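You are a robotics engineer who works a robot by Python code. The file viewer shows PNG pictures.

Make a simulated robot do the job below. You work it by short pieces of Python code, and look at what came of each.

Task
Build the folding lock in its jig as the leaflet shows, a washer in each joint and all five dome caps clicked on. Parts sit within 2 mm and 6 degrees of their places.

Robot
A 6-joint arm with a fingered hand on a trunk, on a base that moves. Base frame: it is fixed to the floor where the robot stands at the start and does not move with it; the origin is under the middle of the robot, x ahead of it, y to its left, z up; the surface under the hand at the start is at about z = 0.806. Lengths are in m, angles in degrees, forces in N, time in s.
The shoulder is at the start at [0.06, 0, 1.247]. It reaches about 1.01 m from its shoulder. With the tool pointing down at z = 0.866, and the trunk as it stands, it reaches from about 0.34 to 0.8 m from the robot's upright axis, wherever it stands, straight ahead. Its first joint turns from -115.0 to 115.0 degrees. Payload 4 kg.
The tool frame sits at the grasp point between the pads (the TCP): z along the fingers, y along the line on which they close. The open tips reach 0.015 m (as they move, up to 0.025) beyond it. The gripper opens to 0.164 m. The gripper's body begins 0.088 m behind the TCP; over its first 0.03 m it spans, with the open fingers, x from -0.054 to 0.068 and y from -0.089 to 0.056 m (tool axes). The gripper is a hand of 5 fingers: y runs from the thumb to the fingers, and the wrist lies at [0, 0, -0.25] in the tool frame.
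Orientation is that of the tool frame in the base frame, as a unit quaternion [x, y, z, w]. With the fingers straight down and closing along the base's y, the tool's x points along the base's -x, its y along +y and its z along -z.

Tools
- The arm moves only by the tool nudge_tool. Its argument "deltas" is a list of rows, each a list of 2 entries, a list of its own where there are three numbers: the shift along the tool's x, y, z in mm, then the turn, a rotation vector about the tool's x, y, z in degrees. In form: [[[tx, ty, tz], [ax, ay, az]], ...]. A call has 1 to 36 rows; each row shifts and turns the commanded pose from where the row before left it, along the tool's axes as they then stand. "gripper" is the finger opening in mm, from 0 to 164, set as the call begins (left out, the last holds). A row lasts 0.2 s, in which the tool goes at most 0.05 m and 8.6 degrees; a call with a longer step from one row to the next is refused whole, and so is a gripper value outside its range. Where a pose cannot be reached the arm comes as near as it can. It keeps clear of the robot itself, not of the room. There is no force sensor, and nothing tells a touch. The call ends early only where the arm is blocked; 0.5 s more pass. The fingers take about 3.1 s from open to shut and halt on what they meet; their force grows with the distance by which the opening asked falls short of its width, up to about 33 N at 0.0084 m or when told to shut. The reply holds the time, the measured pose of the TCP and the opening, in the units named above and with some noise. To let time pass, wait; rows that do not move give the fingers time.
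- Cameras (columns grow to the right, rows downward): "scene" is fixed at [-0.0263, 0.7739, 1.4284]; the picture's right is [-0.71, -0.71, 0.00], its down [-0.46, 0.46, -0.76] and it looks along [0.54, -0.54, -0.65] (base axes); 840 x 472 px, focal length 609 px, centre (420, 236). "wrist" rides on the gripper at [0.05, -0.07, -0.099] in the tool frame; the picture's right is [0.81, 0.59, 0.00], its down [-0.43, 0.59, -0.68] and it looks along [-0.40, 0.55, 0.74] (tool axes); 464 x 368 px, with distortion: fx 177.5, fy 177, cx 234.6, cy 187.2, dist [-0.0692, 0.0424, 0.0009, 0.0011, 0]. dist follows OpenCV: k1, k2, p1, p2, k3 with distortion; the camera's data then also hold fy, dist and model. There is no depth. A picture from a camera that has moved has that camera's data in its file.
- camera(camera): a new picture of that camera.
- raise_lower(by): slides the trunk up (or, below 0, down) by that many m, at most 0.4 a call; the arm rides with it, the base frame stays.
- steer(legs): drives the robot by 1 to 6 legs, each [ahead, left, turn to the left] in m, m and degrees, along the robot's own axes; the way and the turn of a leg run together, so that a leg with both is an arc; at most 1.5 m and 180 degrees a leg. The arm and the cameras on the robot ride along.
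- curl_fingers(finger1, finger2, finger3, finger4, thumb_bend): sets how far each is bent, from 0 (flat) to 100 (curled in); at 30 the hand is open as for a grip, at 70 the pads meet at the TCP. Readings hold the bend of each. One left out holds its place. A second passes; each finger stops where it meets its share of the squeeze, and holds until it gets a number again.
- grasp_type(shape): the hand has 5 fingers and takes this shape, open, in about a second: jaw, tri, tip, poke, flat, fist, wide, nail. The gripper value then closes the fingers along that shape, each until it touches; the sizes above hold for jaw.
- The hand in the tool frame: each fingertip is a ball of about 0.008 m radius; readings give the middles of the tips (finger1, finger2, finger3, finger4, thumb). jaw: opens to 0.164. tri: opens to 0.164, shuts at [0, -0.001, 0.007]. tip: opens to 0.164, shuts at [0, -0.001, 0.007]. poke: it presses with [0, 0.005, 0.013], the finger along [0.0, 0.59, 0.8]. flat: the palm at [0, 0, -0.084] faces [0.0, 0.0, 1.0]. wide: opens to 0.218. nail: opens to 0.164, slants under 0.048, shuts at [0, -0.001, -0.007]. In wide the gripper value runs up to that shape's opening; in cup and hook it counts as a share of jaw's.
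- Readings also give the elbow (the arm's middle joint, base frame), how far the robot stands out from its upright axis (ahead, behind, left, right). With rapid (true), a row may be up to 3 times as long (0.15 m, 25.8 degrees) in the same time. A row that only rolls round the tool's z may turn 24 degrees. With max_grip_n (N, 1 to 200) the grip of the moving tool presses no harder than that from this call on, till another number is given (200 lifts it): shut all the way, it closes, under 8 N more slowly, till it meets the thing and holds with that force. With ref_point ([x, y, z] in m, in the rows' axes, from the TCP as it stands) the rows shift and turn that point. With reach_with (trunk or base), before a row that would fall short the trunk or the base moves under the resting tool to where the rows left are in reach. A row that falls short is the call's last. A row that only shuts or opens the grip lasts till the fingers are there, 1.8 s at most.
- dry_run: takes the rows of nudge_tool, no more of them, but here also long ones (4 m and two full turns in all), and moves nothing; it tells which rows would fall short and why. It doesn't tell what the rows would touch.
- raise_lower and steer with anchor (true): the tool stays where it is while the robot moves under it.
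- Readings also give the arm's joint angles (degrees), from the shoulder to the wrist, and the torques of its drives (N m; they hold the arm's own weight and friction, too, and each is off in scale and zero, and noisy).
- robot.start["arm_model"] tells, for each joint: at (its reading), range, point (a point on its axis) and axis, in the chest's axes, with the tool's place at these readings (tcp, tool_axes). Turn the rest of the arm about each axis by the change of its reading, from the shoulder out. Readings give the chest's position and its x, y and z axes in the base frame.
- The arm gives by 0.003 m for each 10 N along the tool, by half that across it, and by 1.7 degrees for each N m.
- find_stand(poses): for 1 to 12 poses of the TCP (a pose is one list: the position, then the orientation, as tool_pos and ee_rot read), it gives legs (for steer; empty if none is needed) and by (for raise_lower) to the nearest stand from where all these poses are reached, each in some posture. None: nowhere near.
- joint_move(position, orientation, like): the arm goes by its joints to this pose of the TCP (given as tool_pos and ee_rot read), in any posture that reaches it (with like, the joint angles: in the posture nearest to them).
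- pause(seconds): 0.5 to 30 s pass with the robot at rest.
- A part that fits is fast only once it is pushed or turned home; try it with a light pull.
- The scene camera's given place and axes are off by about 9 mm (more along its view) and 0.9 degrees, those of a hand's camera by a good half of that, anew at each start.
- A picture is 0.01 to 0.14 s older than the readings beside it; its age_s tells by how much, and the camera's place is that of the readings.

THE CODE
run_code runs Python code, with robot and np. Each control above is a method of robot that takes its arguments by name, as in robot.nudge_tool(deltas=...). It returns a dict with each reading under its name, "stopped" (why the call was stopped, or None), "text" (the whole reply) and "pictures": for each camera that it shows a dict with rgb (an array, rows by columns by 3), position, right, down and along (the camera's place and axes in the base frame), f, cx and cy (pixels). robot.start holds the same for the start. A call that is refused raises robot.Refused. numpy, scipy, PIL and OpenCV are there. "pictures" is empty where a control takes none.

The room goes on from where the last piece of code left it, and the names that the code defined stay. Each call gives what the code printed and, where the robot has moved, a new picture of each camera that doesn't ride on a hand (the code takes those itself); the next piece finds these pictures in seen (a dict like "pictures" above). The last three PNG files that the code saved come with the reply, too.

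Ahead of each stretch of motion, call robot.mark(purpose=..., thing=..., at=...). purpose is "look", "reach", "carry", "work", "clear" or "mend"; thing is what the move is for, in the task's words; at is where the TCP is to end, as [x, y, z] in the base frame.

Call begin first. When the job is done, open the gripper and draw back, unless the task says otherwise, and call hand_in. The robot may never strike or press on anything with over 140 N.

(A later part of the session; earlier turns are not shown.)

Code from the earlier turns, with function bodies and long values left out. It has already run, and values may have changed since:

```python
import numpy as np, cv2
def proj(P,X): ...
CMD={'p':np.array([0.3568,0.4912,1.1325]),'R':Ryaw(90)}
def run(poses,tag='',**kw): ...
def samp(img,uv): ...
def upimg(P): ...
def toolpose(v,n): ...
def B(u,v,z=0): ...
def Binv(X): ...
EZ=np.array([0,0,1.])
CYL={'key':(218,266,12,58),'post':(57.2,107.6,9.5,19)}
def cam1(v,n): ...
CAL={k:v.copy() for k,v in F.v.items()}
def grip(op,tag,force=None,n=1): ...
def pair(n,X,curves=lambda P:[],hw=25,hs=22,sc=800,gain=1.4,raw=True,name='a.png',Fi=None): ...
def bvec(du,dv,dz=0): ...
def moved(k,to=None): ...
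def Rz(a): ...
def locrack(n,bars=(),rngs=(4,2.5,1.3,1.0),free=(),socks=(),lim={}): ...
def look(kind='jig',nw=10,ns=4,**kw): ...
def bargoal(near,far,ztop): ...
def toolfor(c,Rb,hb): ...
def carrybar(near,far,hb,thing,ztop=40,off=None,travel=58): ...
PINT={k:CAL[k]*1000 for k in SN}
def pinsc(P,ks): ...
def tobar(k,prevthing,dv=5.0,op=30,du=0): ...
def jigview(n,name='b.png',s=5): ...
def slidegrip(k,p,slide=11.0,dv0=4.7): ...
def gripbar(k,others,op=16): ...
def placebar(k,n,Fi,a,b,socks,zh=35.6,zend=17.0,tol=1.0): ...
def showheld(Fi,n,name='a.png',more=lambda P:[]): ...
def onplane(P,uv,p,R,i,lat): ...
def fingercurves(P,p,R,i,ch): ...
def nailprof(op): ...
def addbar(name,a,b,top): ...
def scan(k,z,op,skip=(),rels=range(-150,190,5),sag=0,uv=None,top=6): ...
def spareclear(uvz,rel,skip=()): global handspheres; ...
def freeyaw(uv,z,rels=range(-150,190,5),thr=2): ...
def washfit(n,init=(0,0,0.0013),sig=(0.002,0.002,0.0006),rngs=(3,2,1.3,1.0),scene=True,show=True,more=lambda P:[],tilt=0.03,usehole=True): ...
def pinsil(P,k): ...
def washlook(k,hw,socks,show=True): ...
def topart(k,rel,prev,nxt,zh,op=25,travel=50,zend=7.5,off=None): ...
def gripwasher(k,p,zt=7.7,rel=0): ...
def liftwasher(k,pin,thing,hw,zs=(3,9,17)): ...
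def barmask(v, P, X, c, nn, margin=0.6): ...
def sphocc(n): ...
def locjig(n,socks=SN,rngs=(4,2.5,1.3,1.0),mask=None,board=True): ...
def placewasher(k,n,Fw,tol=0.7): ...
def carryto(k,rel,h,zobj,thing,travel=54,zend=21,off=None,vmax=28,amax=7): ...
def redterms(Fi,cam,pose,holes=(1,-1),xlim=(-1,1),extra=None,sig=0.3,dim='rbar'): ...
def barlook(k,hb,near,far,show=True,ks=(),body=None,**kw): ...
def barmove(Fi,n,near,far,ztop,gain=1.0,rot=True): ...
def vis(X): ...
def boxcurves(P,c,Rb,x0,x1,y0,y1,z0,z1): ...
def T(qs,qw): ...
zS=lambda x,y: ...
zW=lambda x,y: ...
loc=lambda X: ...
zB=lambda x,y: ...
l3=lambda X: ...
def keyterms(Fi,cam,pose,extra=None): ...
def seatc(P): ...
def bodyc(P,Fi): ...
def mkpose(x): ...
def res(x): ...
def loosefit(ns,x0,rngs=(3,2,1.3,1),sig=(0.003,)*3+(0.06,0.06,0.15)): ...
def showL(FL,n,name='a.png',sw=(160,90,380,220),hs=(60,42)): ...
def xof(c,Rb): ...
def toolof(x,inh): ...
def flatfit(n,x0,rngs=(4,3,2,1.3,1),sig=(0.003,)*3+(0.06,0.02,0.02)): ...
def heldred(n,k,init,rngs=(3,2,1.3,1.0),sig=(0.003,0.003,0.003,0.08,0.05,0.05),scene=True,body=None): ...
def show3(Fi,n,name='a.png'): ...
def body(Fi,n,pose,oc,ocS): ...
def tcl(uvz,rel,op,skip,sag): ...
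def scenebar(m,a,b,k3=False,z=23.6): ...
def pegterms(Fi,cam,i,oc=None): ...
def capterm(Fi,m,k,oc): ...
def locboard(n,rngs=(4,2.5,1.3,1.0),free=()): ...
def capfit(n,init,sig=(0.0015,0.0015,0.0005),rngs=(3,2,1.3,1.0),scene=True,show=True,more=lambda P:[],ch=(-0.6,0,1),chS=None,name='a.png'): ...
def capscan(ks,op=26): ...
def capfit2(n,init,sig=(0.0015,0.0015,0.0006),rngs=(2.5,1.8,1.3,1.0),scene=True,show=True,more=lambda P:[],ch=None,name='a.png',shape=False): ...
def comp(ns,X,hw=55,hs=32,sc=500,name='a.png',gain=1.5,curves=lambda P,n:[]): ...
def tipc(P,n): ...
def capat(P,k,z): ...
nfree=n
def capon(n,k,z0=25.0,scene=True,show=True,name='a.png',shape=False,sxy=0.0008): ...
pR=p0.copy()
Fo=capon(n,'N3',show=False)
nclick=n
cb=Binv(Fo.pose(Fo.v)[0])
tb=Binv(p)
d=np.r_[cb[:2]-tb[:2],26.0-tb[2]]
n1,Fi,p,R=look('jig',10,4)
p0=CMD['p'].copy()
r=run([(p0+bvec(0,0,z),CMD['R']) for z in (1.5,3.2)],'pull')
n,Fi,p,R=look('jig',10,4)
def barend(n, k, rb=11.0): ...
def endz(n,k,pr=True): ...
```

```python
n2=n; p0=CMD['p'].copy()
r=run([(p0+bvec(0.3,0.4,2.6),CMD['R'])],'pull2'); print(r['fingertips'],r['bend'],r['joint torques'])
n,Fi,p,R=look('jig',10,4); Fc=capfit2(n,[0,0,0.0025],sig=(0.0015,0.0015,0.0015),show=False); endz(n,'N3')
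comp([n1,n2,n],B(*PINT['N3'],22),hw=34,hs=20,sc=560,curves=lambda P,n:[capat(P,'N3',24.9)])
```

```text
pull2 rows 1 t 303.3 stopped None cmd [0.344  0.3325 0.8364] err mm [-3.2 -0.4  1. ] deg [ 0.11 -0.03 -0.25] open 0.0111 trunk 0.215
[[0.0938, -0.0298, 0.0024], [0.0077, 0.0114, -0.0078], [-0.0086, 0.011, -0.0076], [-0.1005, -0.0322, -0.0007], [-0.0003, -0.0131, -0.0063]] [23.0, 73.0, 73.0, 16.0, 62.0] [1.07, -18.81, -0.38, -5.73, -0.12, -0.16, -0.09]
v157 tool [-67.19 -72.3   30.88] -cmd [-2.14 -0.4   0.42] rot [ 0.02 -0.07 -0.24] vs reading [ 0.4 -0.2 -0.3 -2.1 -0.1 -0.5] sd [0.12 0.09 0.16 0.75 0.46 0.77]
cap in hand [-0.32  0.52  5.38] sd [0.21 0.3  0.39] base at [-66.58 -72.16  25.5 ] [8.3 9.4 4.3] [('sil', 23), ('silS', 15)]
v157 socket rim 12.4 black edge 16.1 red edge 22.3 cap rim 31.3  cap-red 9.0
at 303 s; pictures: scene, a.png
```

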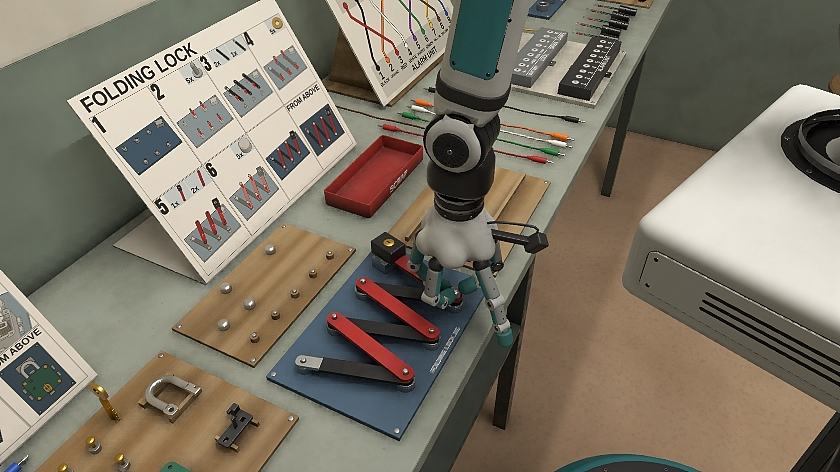

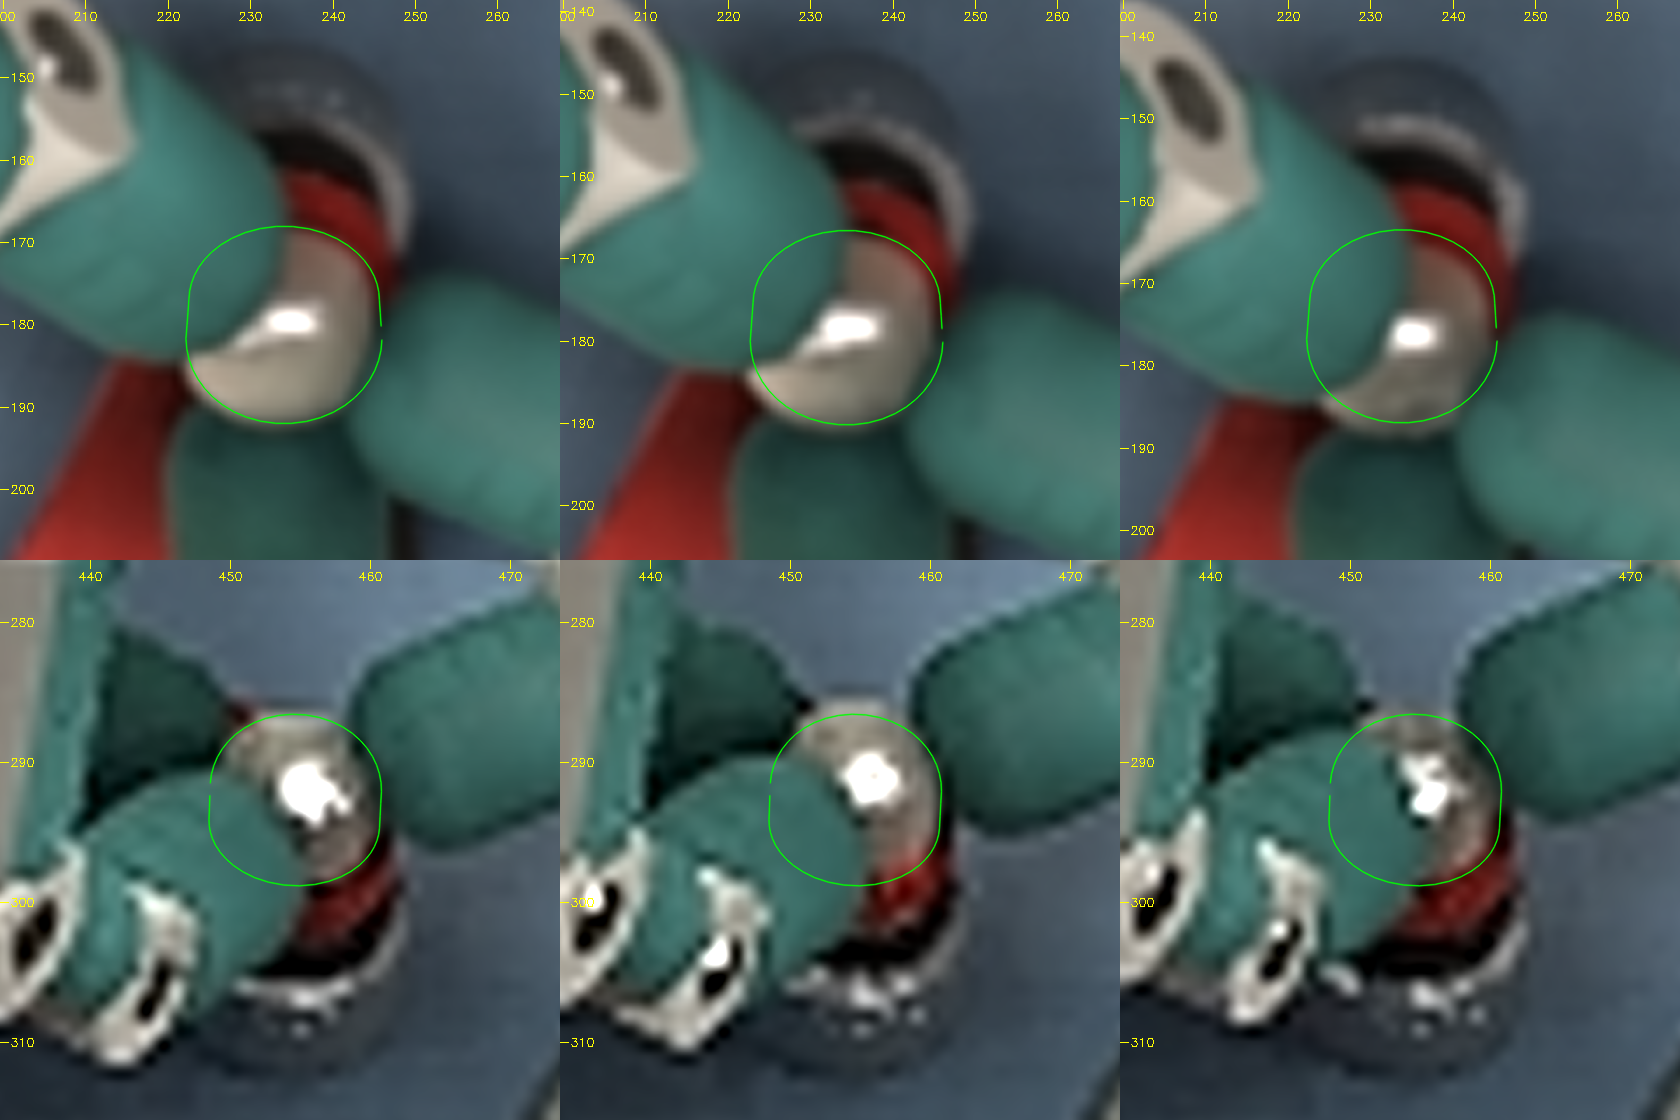

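```python
print(CYL.keys())
capscan(('C2','C1','C3','C4'),op=26)
for k in ('N2','N1','F1','F2'): print(k,freeyaw(PINT[k],24,range(-60,130,5),0))
```

```text
dict_keys(['key', 'post', 'C1', 'C2', 'C3', 'C4', 'peg0', 'pegtip0', 'peg1', 'pegtip1', 'peg2', 'pegtip2', 'peg3', 'pegtip3', 'peg4', 'pegtip4', 'sockN1', 'sockF1', 'sockN2', 'sockF2', 'sockN3', 'pinF1', 'pinF2', 'pinN1', 'pinN2', 'pinN3', 'C1t', 'C2t', 'C3t', 'C4t', 'K1_0', 'K1_1', 'K1_2', 'K1_3', 'K1_4', 'K1_5', 'K1_6', 'K1_7', 'K1_8', 'K1_9', 'K1_10', 'K1_11', 'K1_12', 'K1_13', 'K2_0', 'K2_1', 'K2_2', 'K2_3', 'K2_4', 'K2_5', 'K2_6', 'K2_7', 'K2_8', 'K2_9', 'K2_10', 'K2_11', 'K2_12', 'K2_13', 'K3_0', 'K3_1', 'K3_2', 'K3_3', 'K3_4', 'K3_5', 'K3_6', 'K3_7', 'K3_8', 'K3_9', 'K3_10', 'K3_11', 'K3_12', 'K3_13', 'R1_0', 'R1_1', 'R1_2', 'R1_3', 'R1_4', 'R1_5', 'R1_6', 'R1_7', 'R1_8', 'R1_9', 'R1_10', 'R1_11', 'R1_12', 'R1_13', 'R2_0', 'R2_1', 'R2_2', 'R2_3', 'R2_4', 'R2_5', 'R2_6', 'R2_7', 'R2_8', 'R2_9', 'R2_10', 'R2_11', 'R2_12', 'R2_13', 'R3_0', 'R3_1', 'R3_2', 'R3_3', 'R3_4', 'R3_5', 'R3_6', 'R3_7', 'R3_8', 'R3_9', 'R3_10', 'R3_11', 'R3_12', 'R3_13', 'body0', 'body1', 'body2', 'body3', 'body4', 'body5', 'body6', 'body7', 'body8'])
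C2 [(-32, 2), (-28, 4), (-24, 4), (-20, 2)]
C1 [(-44, 1), (-40, 3), (-36, 5), (-32, 7), (20, 5), (24, 9), (28, 12), (32, 13), (36, 12), (40, 12), (44, 12), (48, 9), (52, 7), (56, 4), (100, 1), (104, 3), (108, 5), (112, 8), (116, 10), (120, 6)]
C3 []
C4 [(-8, 2)]
N2 [(-10, 1), (-5, 6), (0, 11), (5, 5), (10, 1), (105, 0), (110, 2)]
N1 [(-60, 28), (-55, 35), (-50, 41), (-45, 46), (-40, 50), (-35, 52), (-30, 46), (-25, 40), (-20, 34), (-15, 28), (-10, 22), (-5, 16), (0, 11), (5, 6), (10, 1), (105, 0), (110, 2)]
F1 [(70, 1), (75, 0)]
F2 [(70, 1)]
at 303 s; pictures: none, as the robot has not moved
```

```python
CYL['capN3']=(*PINT['N3'],8.3,34.5)
topart('C2',-26,'first dome cap','second dome cap',12.0,op=26,travel=56,zend=0.4,off=bvec(-2.3,-0.9,1.5))
n,Fi,p,R=look('board',10,3,free=('C2',)); print(Fi.v['C2']*1000, Fi.sd['C2']*1000)
pair(n,B(*(Fi.v['C2']*1000),3),Fi=Fi,hw=45,hs=30,sc=600,gain=1.5,raw=False)
```

```text
release rows 1 t 304.8 stopped None cmd [0.344  0.3325 0.8364] err mm [-2.8 -0.2  1.3] deg [ 0.11 -0.03 -0.25] open 0.0254 trunk 0.215
over C2 rows 14 t 308.2 stopped None cmd [0.5502 0.5328 0.8165] err mm [-1.7  1.1  1.1] deg [-0.09 -0.08  0.06] open 0.0255 trunk 0.215
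[[0.1135, -0.0371, -0.0103], [0.0118, 0.0166, -0.0083], [-0.0123, 0.0176, -0.0073], [-0.1127, -0.0369, -0.0115], [0.0001, -0.0209, -0.0072]] [0.0, 70.0, 70.0, 0.0, 58.0]
C2 [190.61  51.38] was [191.    52.48]
v158 tool [191.19  54.36  12.07] -cmd [-2.31  0.27  1.57] rot [ 0.11 -0.05  0.18] vs reading [-0.4 -0.5  1.   3.3  1.9  1.1] sd [0.08 0.04 0.09 0.79 1.47 0.8 ]
[190.61495683  51.38219929] [0.17265522 0.17306632]
at 308 s; pictures: scene, a.png
```

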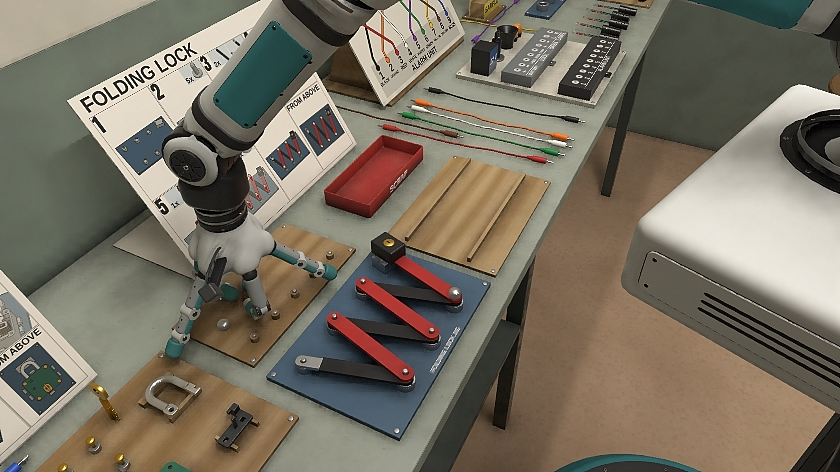

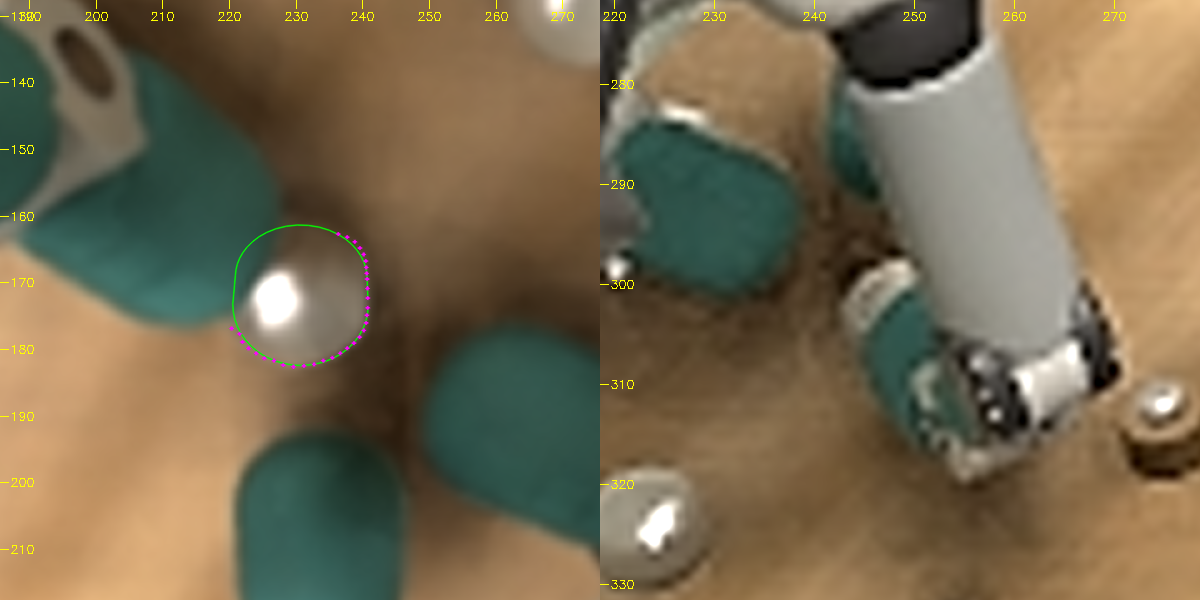

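```python
def pickcap(k,n,Fi,p,thing,uv=None):
    uv=Fi.v[k]*1000 if uv is None else np.array(uv); CAL[k]=uv/1000; tb=Binv(p); p0=CMD['p'].copy(); d=np.r_[uv-tb[:2],-0.6-tb[2]]
    r=run([(p0+bvec(d[0]*a,d[1]*a,d[2]*f),CMD['R']) for a,f in ((0.7,0.15),(1,0.5),(1,0.85),(1,1))],'down')
    r=grip(0,'pinch',force=5); print(r['fingertips'][1:3],r['fingertips'][4],r['bend'])
    n,Fi,p,R=look('board',8,2,free=())
    return n,capfit2(n,R.T@(B(*uv,-1.3)-p),scene=False,ch=(-0.6,0,1))
n,Fc=pickcap('C2',n,Fi,p,'second dome cap',uv=(190.8,51.6))
```

```text
down rows 4 t 309.2 stopped None cmd [0.5507 0.5301 0.8038] err mm [-1.7 -0.9  1.5] deg [-0.09 -0.08  0.06] open 0.0258 trunk 0.215
pinch rows 1 t 309.9 stopped None cmd [0.5507 0.5301 0.8038] err mm [ 0.4 -1.1  3.5] deg [-0.01 -0.16  0.06] open 0.0124 trunk 0.215
[[0.0086, 0.0116, -0.0063], [-0.0079, 0.0126, -0.0069]] [-0.0005, -0.0157, -0.0071] [0.0, 72.0, 72.0, 0.0, 61.0]
v159 tool [191.84  51.36   1.25] -cmd [-1.25  0.37  3.42] rot [ 0.14 -0.11  0.15] vs reading [-1.4  0.6 -0.2  2.2  1.6  0.7] sd [0.07 0.04 0.09 0.81 1.36 0.85]
cap in hand [-0.63  1.23  3.23] sd [0.25 0.38 0.46] base at [192.68  50.26  -1.98] [8.3 9.4 4.3] [('sil', 25)]
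at 310 s; pictures: scene, a.png
```

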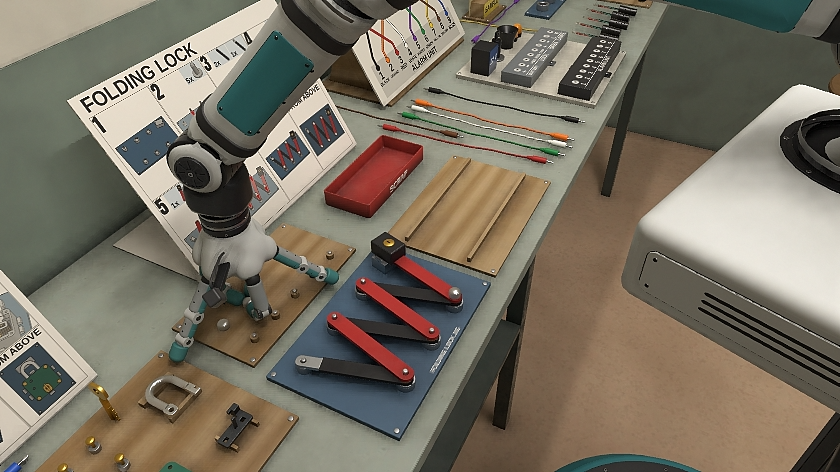

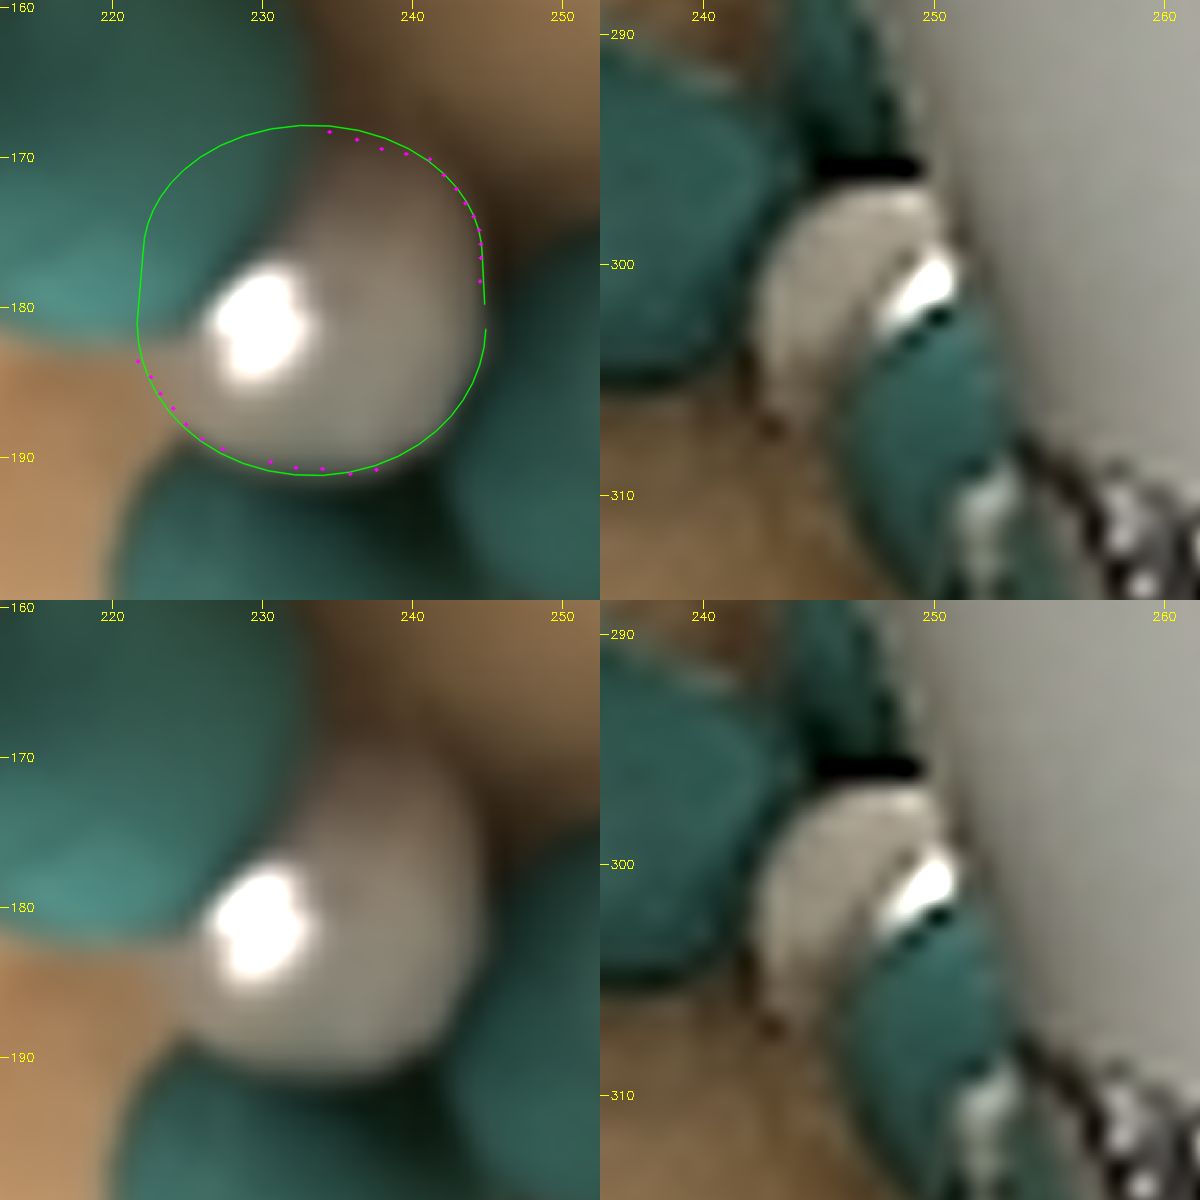

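```python
moved('C2'); CYL.pop('C2t',None)
hc=np.array([0,0,0.0016])
carryto('N2',0,hc,33.0,'second dome cap',travel=56,zend=27,off=bvec(-2.6,0.3,1.2),amax=6)
n,Fi,p,R=look('jig',10,4)
Fc=capfit2(n,hc,more=lambda P:[pinsil(P,'N2')])
```

```text
carry rows 16 t 313.6 stopped None cmd [0.3215 0.4012 0.8394] err mm [-1.3 -0.2  0.7] deg [ 0.03 -0.16 -0.25] open 0.0129 trunk 0.215
[[0.0934, -0.0306, 0.0025], [0.0082, 0.0108, -0.008], [-0.0078, 0.0109, -0.0072], [-0.0952, -0.0305, 0.0025], [0.0002, -0.0145, -0.0076]] [23.0, 73.0, 73.0, 21.0, 61.0]
v160 tool [-67.54   0.26  34.88] -cmd [-2.54 -0.26  1.48] rot [-0.13 -0.12 -0.24] vs reading [-0.8 -0.5  1.2 -1.7  1.5  1.1] sd [0.06 0.08 0.11 1.01 0.48 0.46]
cap in hand [ 0.27 -0.13  1.83] sd [0.23 0.32 0.41] base at [-67.67   0.52  33.05] [8.3 9.4 4.3] [('sil', 23), ('silS', 10)]
at 314 s; pictures: scene, a.png
```

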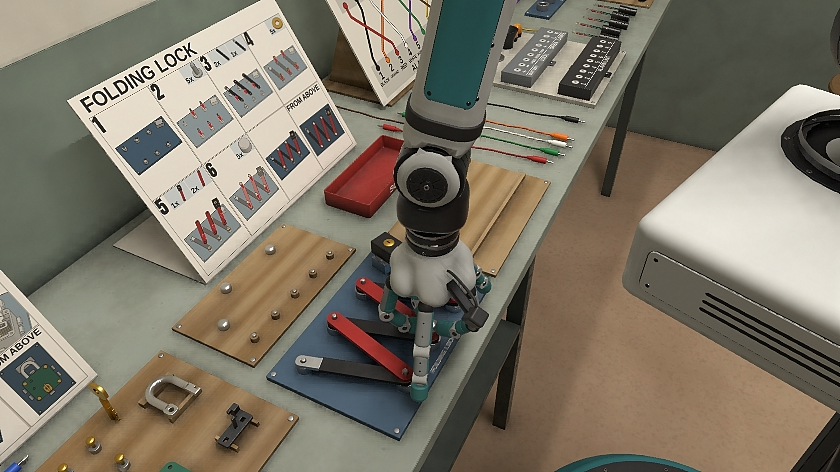

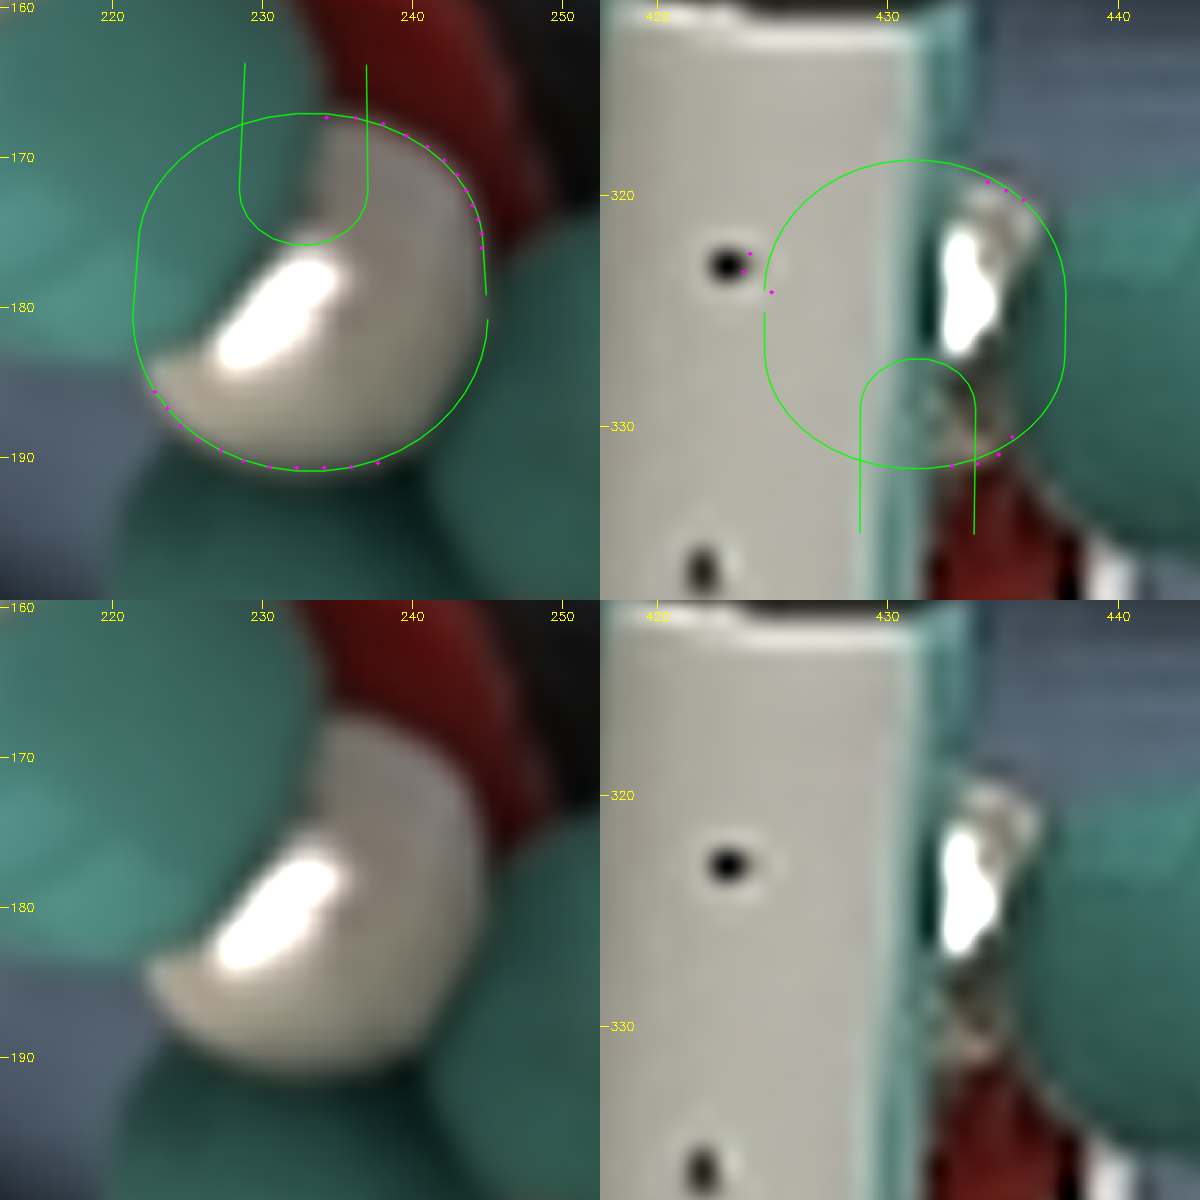

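```python
def threadcap(k,Fc,scene=False):
    hc=Fc.v['hc'][:3].copy(); cb=Binv(Fc.pose(Fc.v)[0]); e=np.array(PINT[k])-cb[:2]; p0=CMD['p'].copy()
    zs=[z for z in (31.3,29.6,27.8,25.6) if z<cb[2]-0.8]
    r=run([(p0+bvec(e[0],e[1],z-cb[2]),CMD['R']) for z in zs],'thread'); print(r['fingertips'][1:3],r['fingertips'][4],r['bend'])
    n,Fi,p,R=look('jig',10,4); F=capfit2(n,hc,sig=(0.001,0.001,0.0012),scene=scene,more=lambda P:[pinsil(P,k)]); endz(n,k)
    return n,F
n,Fc=threadcap('N2',Fc)
```

```text
thread rows 4 t 314.7 stopped None cmd [0.3217 0.4007 0.8319] err mm [-1.7  0.6  1.4] deg [ 0.03 -0.16 -0.25] open 0.0129 trunk 0.215
[[0.0082, 0.0108, -0.008], [-0.0078, 0.0109, -0.0072]] [0.0002, -0.0145, -0.0076] [23.0, 73.0, 73.0, 21.0, 61.0]
v161 tool [-66.82   0.2   27.33] -cmd [-2.02  0.4   1.38] rot [-0.19 -0.17 -0.22] vs reading [ 0.  -0.3  0.3 -3.4  0.7  0.5] sd [0.08 0.07 0.12 0.91 0.46 0.42]
cap in hand [ 0.29 -0.3   1.72] sd [0.29 0.45 0.56] base at [-67.11   0.49  25.61] [8.3 9.4 4.3] [('sil', 24)]
v161 socket rim 11.4 black edge 13.3 red edge 19.9 cap rim 29.6  cap-red 9.7
at 315 s; pictures: scene, a.png
```

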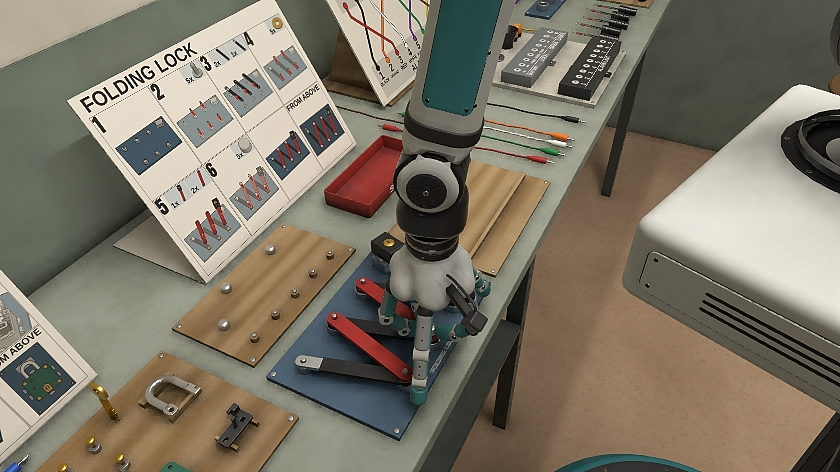

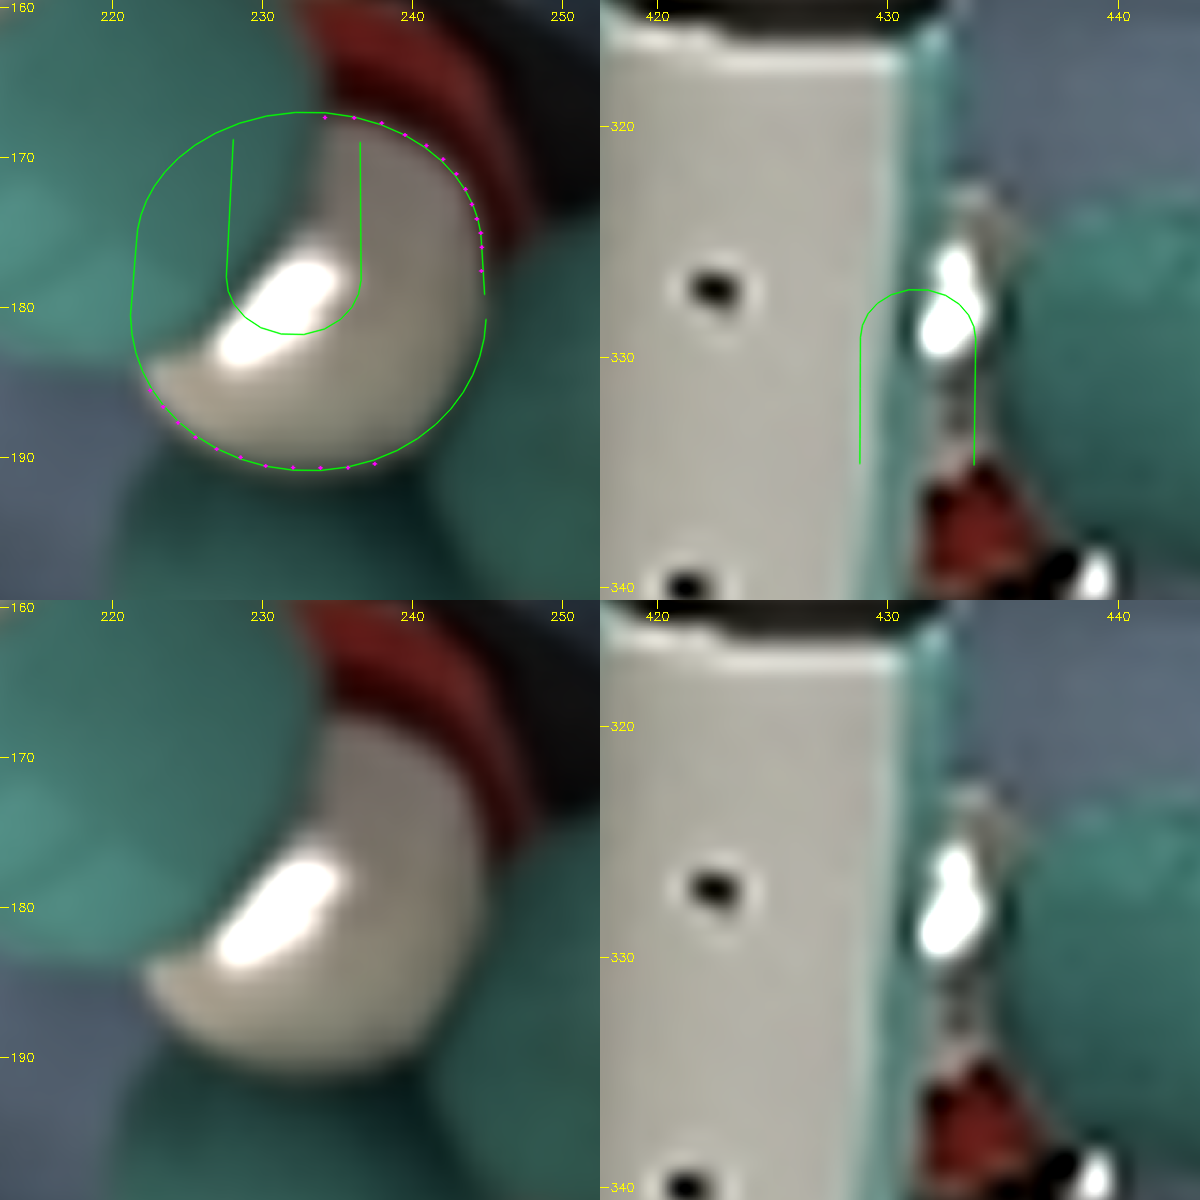

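```python
def letgo(k,thing,scene=False):
    robot.mark(purpose='work',thing=thing+': press on its top till it clicks',at=list(B(*PINT[k],34.5)))
    p0=CMD['p'].copy(); tz=Binv(toolpose(CAL,n)[0])[2]
    r=run([(p0,CMD['R'])]+[(p0+bvec(0,0,(39.6-tz)*f),CMD['R']) for f in (0.3,0.75,1)],'let go',gripper=21,max_grip_n=200)
    m,Fi,p,R=look('jig',10,4); return m,p,capon(m,k,scene=scene,sxy=0.0005)
def presscap(k,p,Fo,depth=18):
    global pR
    cb=Binv(Fo.pose(Fo.v)[0]); e=0.5*(cb[:2]+np.array(PINT[k]))-Binv(p)[:2]; p0=CMD['p'].copy(); pR=p0+bvec(e[0],e[1],0)
    r=run([(p0,CMD['R'])]+[(pR+bvec(-0.4*z/18,-0.4*z/18,-z),CMD['R']) for z in (2,5,9,13,16,depth)],'press',gripper=0,max_grip_n=200); print(r['fingertips'][1:3],r['fingertips'][4],r['bend'],r['joint torques'])
    m,Fi,p,R=look('jig',10,4); endz(m,k); return m
nfree,p,Fo=letgo('N2','second dome cap'); endz(nfree,'N2')
```

```text
let go rows 4 t 316.7 stopped None cmd [0.3217 0.4007 0.8442] err mm [-2.3 -0.2  1.3] deg [ 0.03 -0.16 -0.25] open 0.0206 trunk 0.215
v162 tool [-66.44   0.2   39.06] -cmd [-1.66  0.51  0.84] rot [-0.13 -0.21 -0.25] vs reading [-0.2  0.1 -0.5 -0.6 -0.1 -0.2] sd [0.1  0.11 0.17 1.57 0.76 0.68]
cap on N2 [-67.42   0.62  26.67] sd [0.35 0.23 0.51] [8.3 9.4 4.3] [('sil', 34)]
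v162 socket rim 11.2 black edge 13.7 red edge 20.3 cap rim 30.3  cap-red 10.0
at 317 s; pictures: scene, a.png
```

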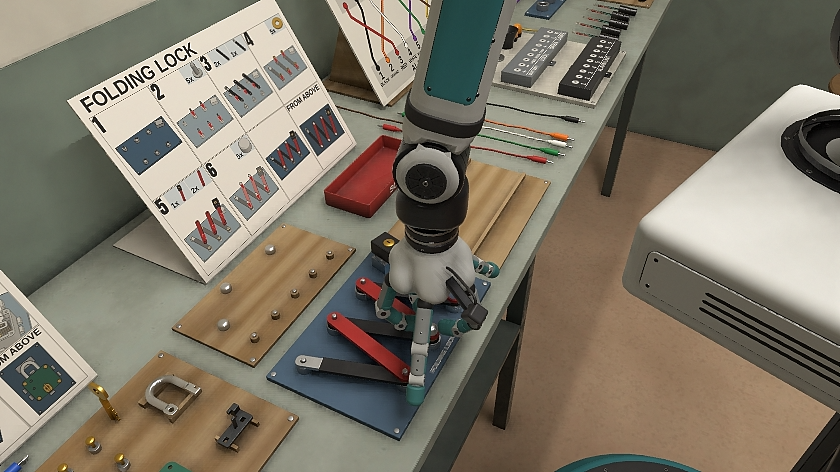

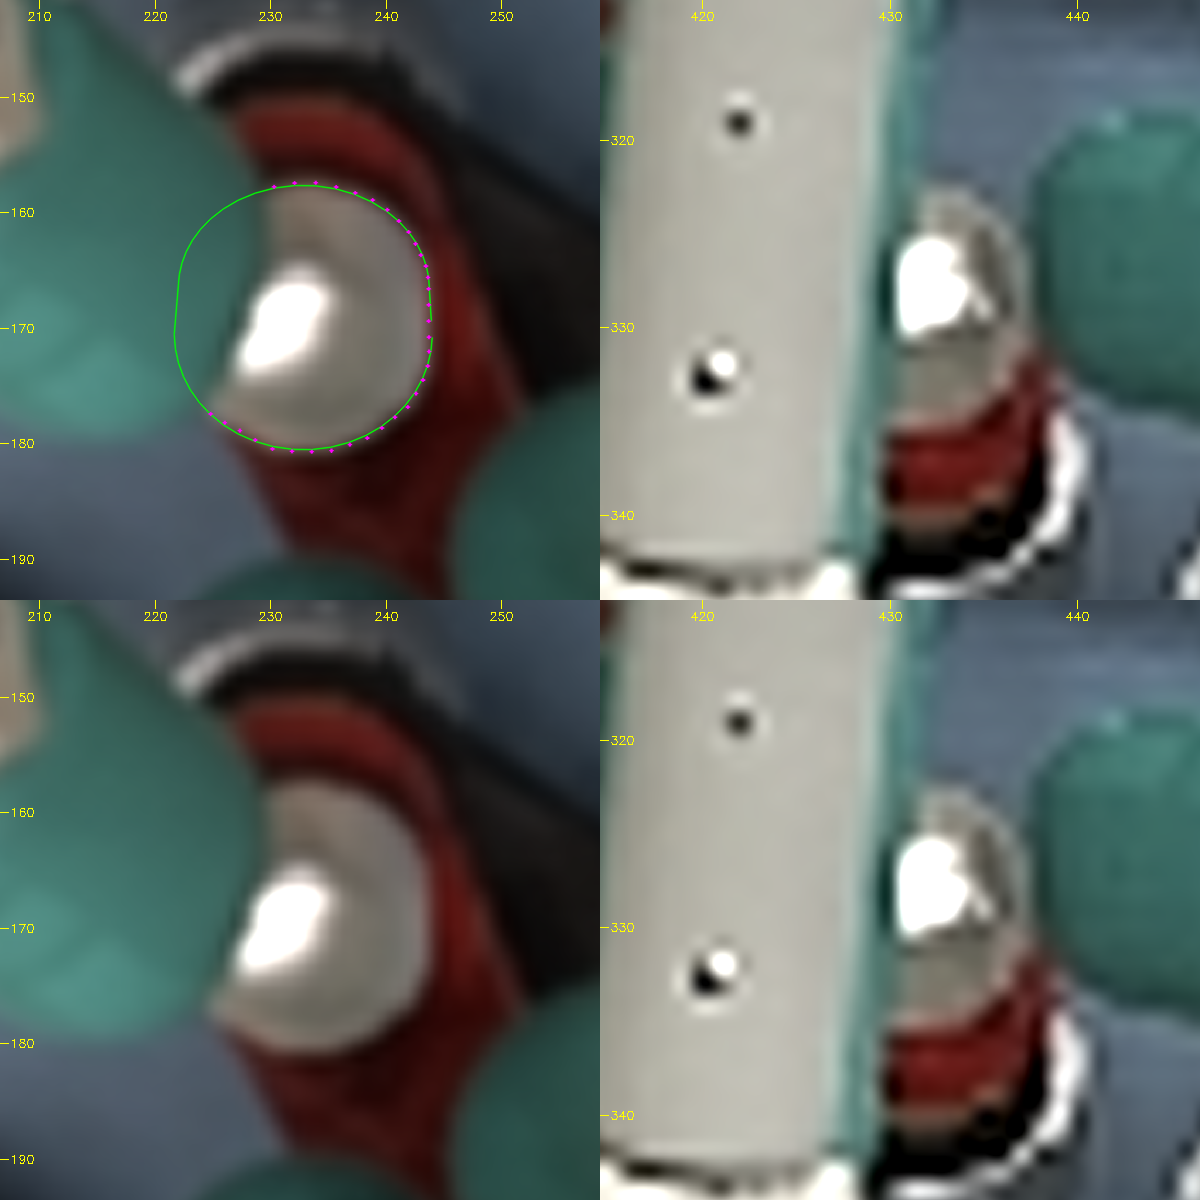

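```python
npress=presscap('N2',p,Fo)
def offcap(k,scene=False):
    r=run([(pR+bvec(0,0,z),CMD['R']) for z in (-13,-7,-2,0)],'off'); r=grip(21,'open')
    m,Fi,p,R=look('jig',10,4); F=capon(m,k,show=False,scene=scene,sxy=0.0005); endz(m,k)
    comp([nfree,npress,m],B(*PINT[k],26),hw=24,hs=15,sc=560,curves=lambda P,n:[capat(P,k,25.7)])
    return m,p,F
nclick,p,Fo=offcap('N2')
```

```text
press rows 7 t 319.2 stopped None cmd [0.3203 0.4    0.8262] err mm [1.3 1.6 9.7] deg [ 0.05 -0.32 -0.25] open 0.0 trunk 0.215
[[0.0067, -0.0011, -0.0116], [-0.0062, -0.0005, -0.0125]] [-0.0001, 0.0015, -0.0155] [26.0, 78.0, 78.0, 21.0, 94.0] [-0.76, -7.47, -0.22, 1.81, 0.3, 1.33, -0.17]
v163 tool [-64.73   0.6   29.77] -cmd [1.17 2.16 9.55] rot [ 0.1  -0.54 -0.31] vs reading [ 0.4 -0.2 -0.4  0.7 -3.1 -0.3] sd [0.07 0.07 0.15 0.97 0.56 0.49]
v163 socket rim 10.4 black edge 12.8 red edge 19.1 cap rim 26.6  cap-red 7.5
off rows 4 t 320.5 stopped None cmd [0.3206 0.4005 0.8442] err mm [-2.4  0.5  0.6] deg [ 0.03 -0.16 -0.34] open 0.0 trunk 0.215
open rows 1 t 321.6 stopped None cmd [0.3206 0.4005 0.8442] err mm [-2.3  0.5  0.5] deg [ 0.03 -0.16 -0.34] open 0.0204 trunk 0.215
v164 tool [-67.97   0.51  38.84] -cmd [-2.14  0.56  0.62] rot [-0.1  -0.2  -0.24] vs reading [ 0.4 -0.   0.8 -0.  -0.5  1. ] sd [0.1  0.1  0.17 1.47 0.75 0.68]
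cap on N2 [-67.87   0.33  24.99] sd [0.34 0.23 0.51] [8.3 9.4 4.3] [('sil', 35)]
v164 socket rim 11.7 black edge 14.1 red edge 20.1 cap rim 28.5  cap-red 8.4
at 322 s; pictures: scene, a.png
```

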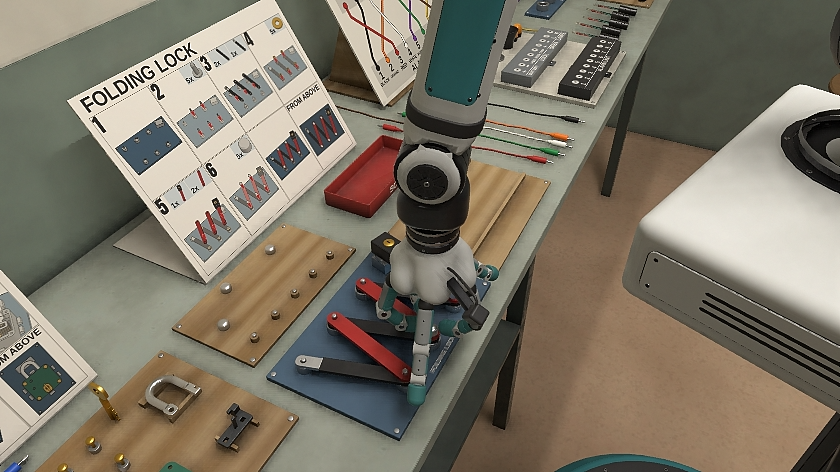

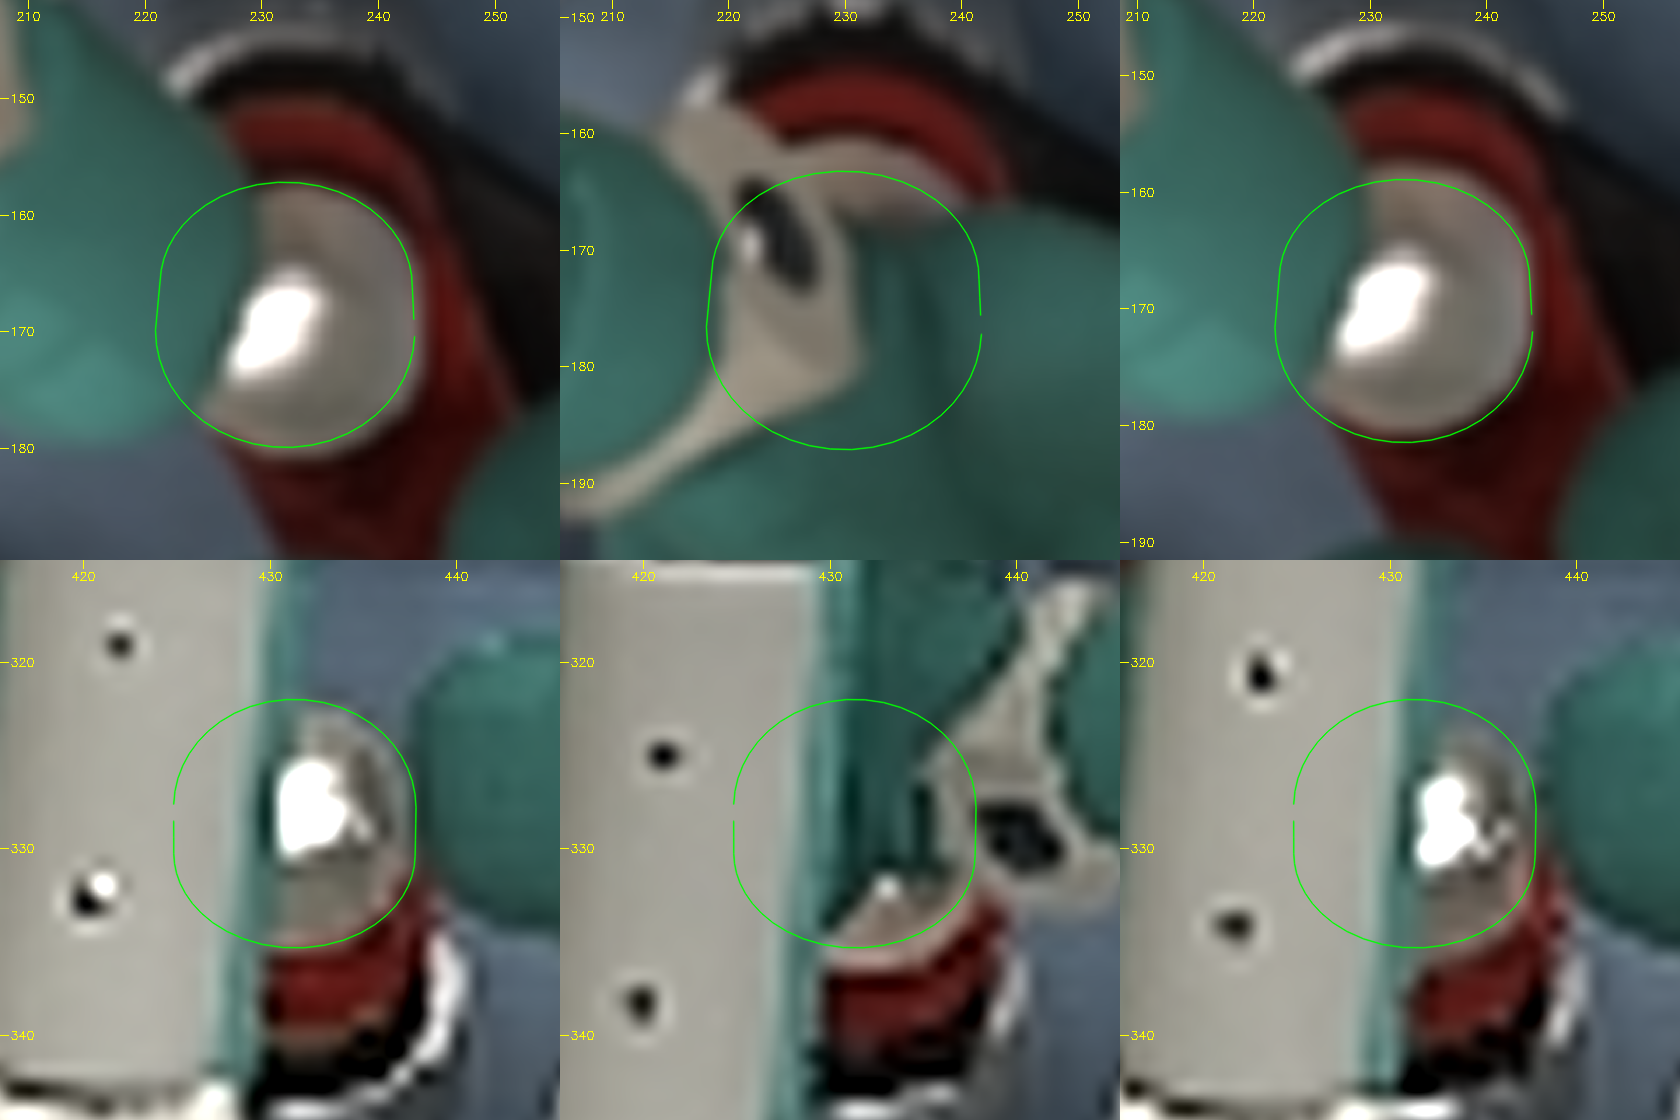

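```python
def pullcap(k,p,Fo,thing,scene=False):
    robot.mark(purpose='work',thing=thing+': light pull',at=list(B(*PINT[k],31)))
    cb=Binv(Fo.pose(Fo.v)[0]); tb=Binv(p); p0=CMD['p'].copy(); d=np.r_[cb[:2]-tb[:2],26.0-tb[2]]
    r=run([(p0+bvec(*(d*f)),CMD['R']) for f in (0.3,0.75,1)],'down')
    r=grip(0,'pinch',force=5); print(r['fingertips'][1:3],r['fingertips'][4],r['bend'],r['joint torques'])
    n1,Fi,p,R=look('jig',10,4); endz(n1,k); p0=CMD['p'].copy()
    r=run([(p0+bvec(0,0,z),CMD['R']) for z in (1.5,3.3,5)],'pull'); print(r['fingertips'][1:3],r['fingertips'][4],r['bend'],r['joint torques'])
    m,Fi,p,R=look('jig',10,4); endz(m,k); F=capon(m,k,show=False,scene=scene,sxy=0.0005)
    comp([nclick,n1,m],B(*PINT[k],22),hw=34,hs=20,sc=560,curves=lambda P,n:[capat(P,k,24.9)])
    return m
n=pullcap('N2',p,Fo,'second dome cap')
```

```text
down rows 3 t 322.5 stopped None cmd [0.3207 0.4004 0.8313] err mm [-2.5  1.   1.7] deg [ 0.03 -0.16 -0.34] open 0.0207 trunk 0.215
pinch rows 1 t 323.6 stopped None cmd [0.3207 0.4004 0.8313] err mm [-2.5  0.9  1.8] deg [ 0.03 -0.16 -0.34] open 0.0102 trunk 0.215
[[0.008, 0.0093, -0.0065], [-0.0083, 0.0099, -0.0072]] [0.0001, -0.0127, -0.0078] [12.0, 73.0, 73.0, 11.0, 62.0] [1.42, -18.75, -0.4, -4.74, 0.0, 0.05, -0.12]
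v165 tool [-68.34   0.74  26.74] -cmd [-2.71  0.8   1.36] rot [-0.16 -0.13 -0.28] vs reading [ 0.1 -0.2 -0.5 -2.3  0.9  0.7] sd [0.08 0.07 0.16 1.11 0.63 0.58]
v165 socket rim 11.9 black edge 13.7 red edge 19.4 cap rim 27.6  cap-red 8.2
pull rows 3 t 324.6 stopped None cmd [0.3207 0.4004 0.8363] err mm [-3.3  0.6 -1.8] deg [ 0.03 -0.16 -0.34] open 0.0097 trunk 0.215
[[0.0074, 0.0083, -0.0069], [-0.0078, 0.0109, -0.0081]] [0.0001, -0.0127, -0.0078] [22.0, 73.0, 73.0, 22.0, 62.0] [1.23, -19.04, -0.31, -5.15, -0.02, 0.04, -0.13]
v166 tool [-68.02   1.04  30.41] -cmd [-2.51  1.18  0.04] rot [-0.24 -0.16 -0.25] vs reading [ 1.   0.6  1.1 -2.6  0.4  1.3] sd [0.07 0.07 0.1  0.81 0.45 0.4 ]
v166 socket rim 12.0 black edge 14.3 red edge 20.5 cap rim 28.8  cap-red 8.3
cap on N2 [-67.73   0.13  24.75] sd [0.39 0.27 0.64] [8.3 9.4 4.3] [('sil', 13)]
at 325 s; pictures: scene, a.png
```

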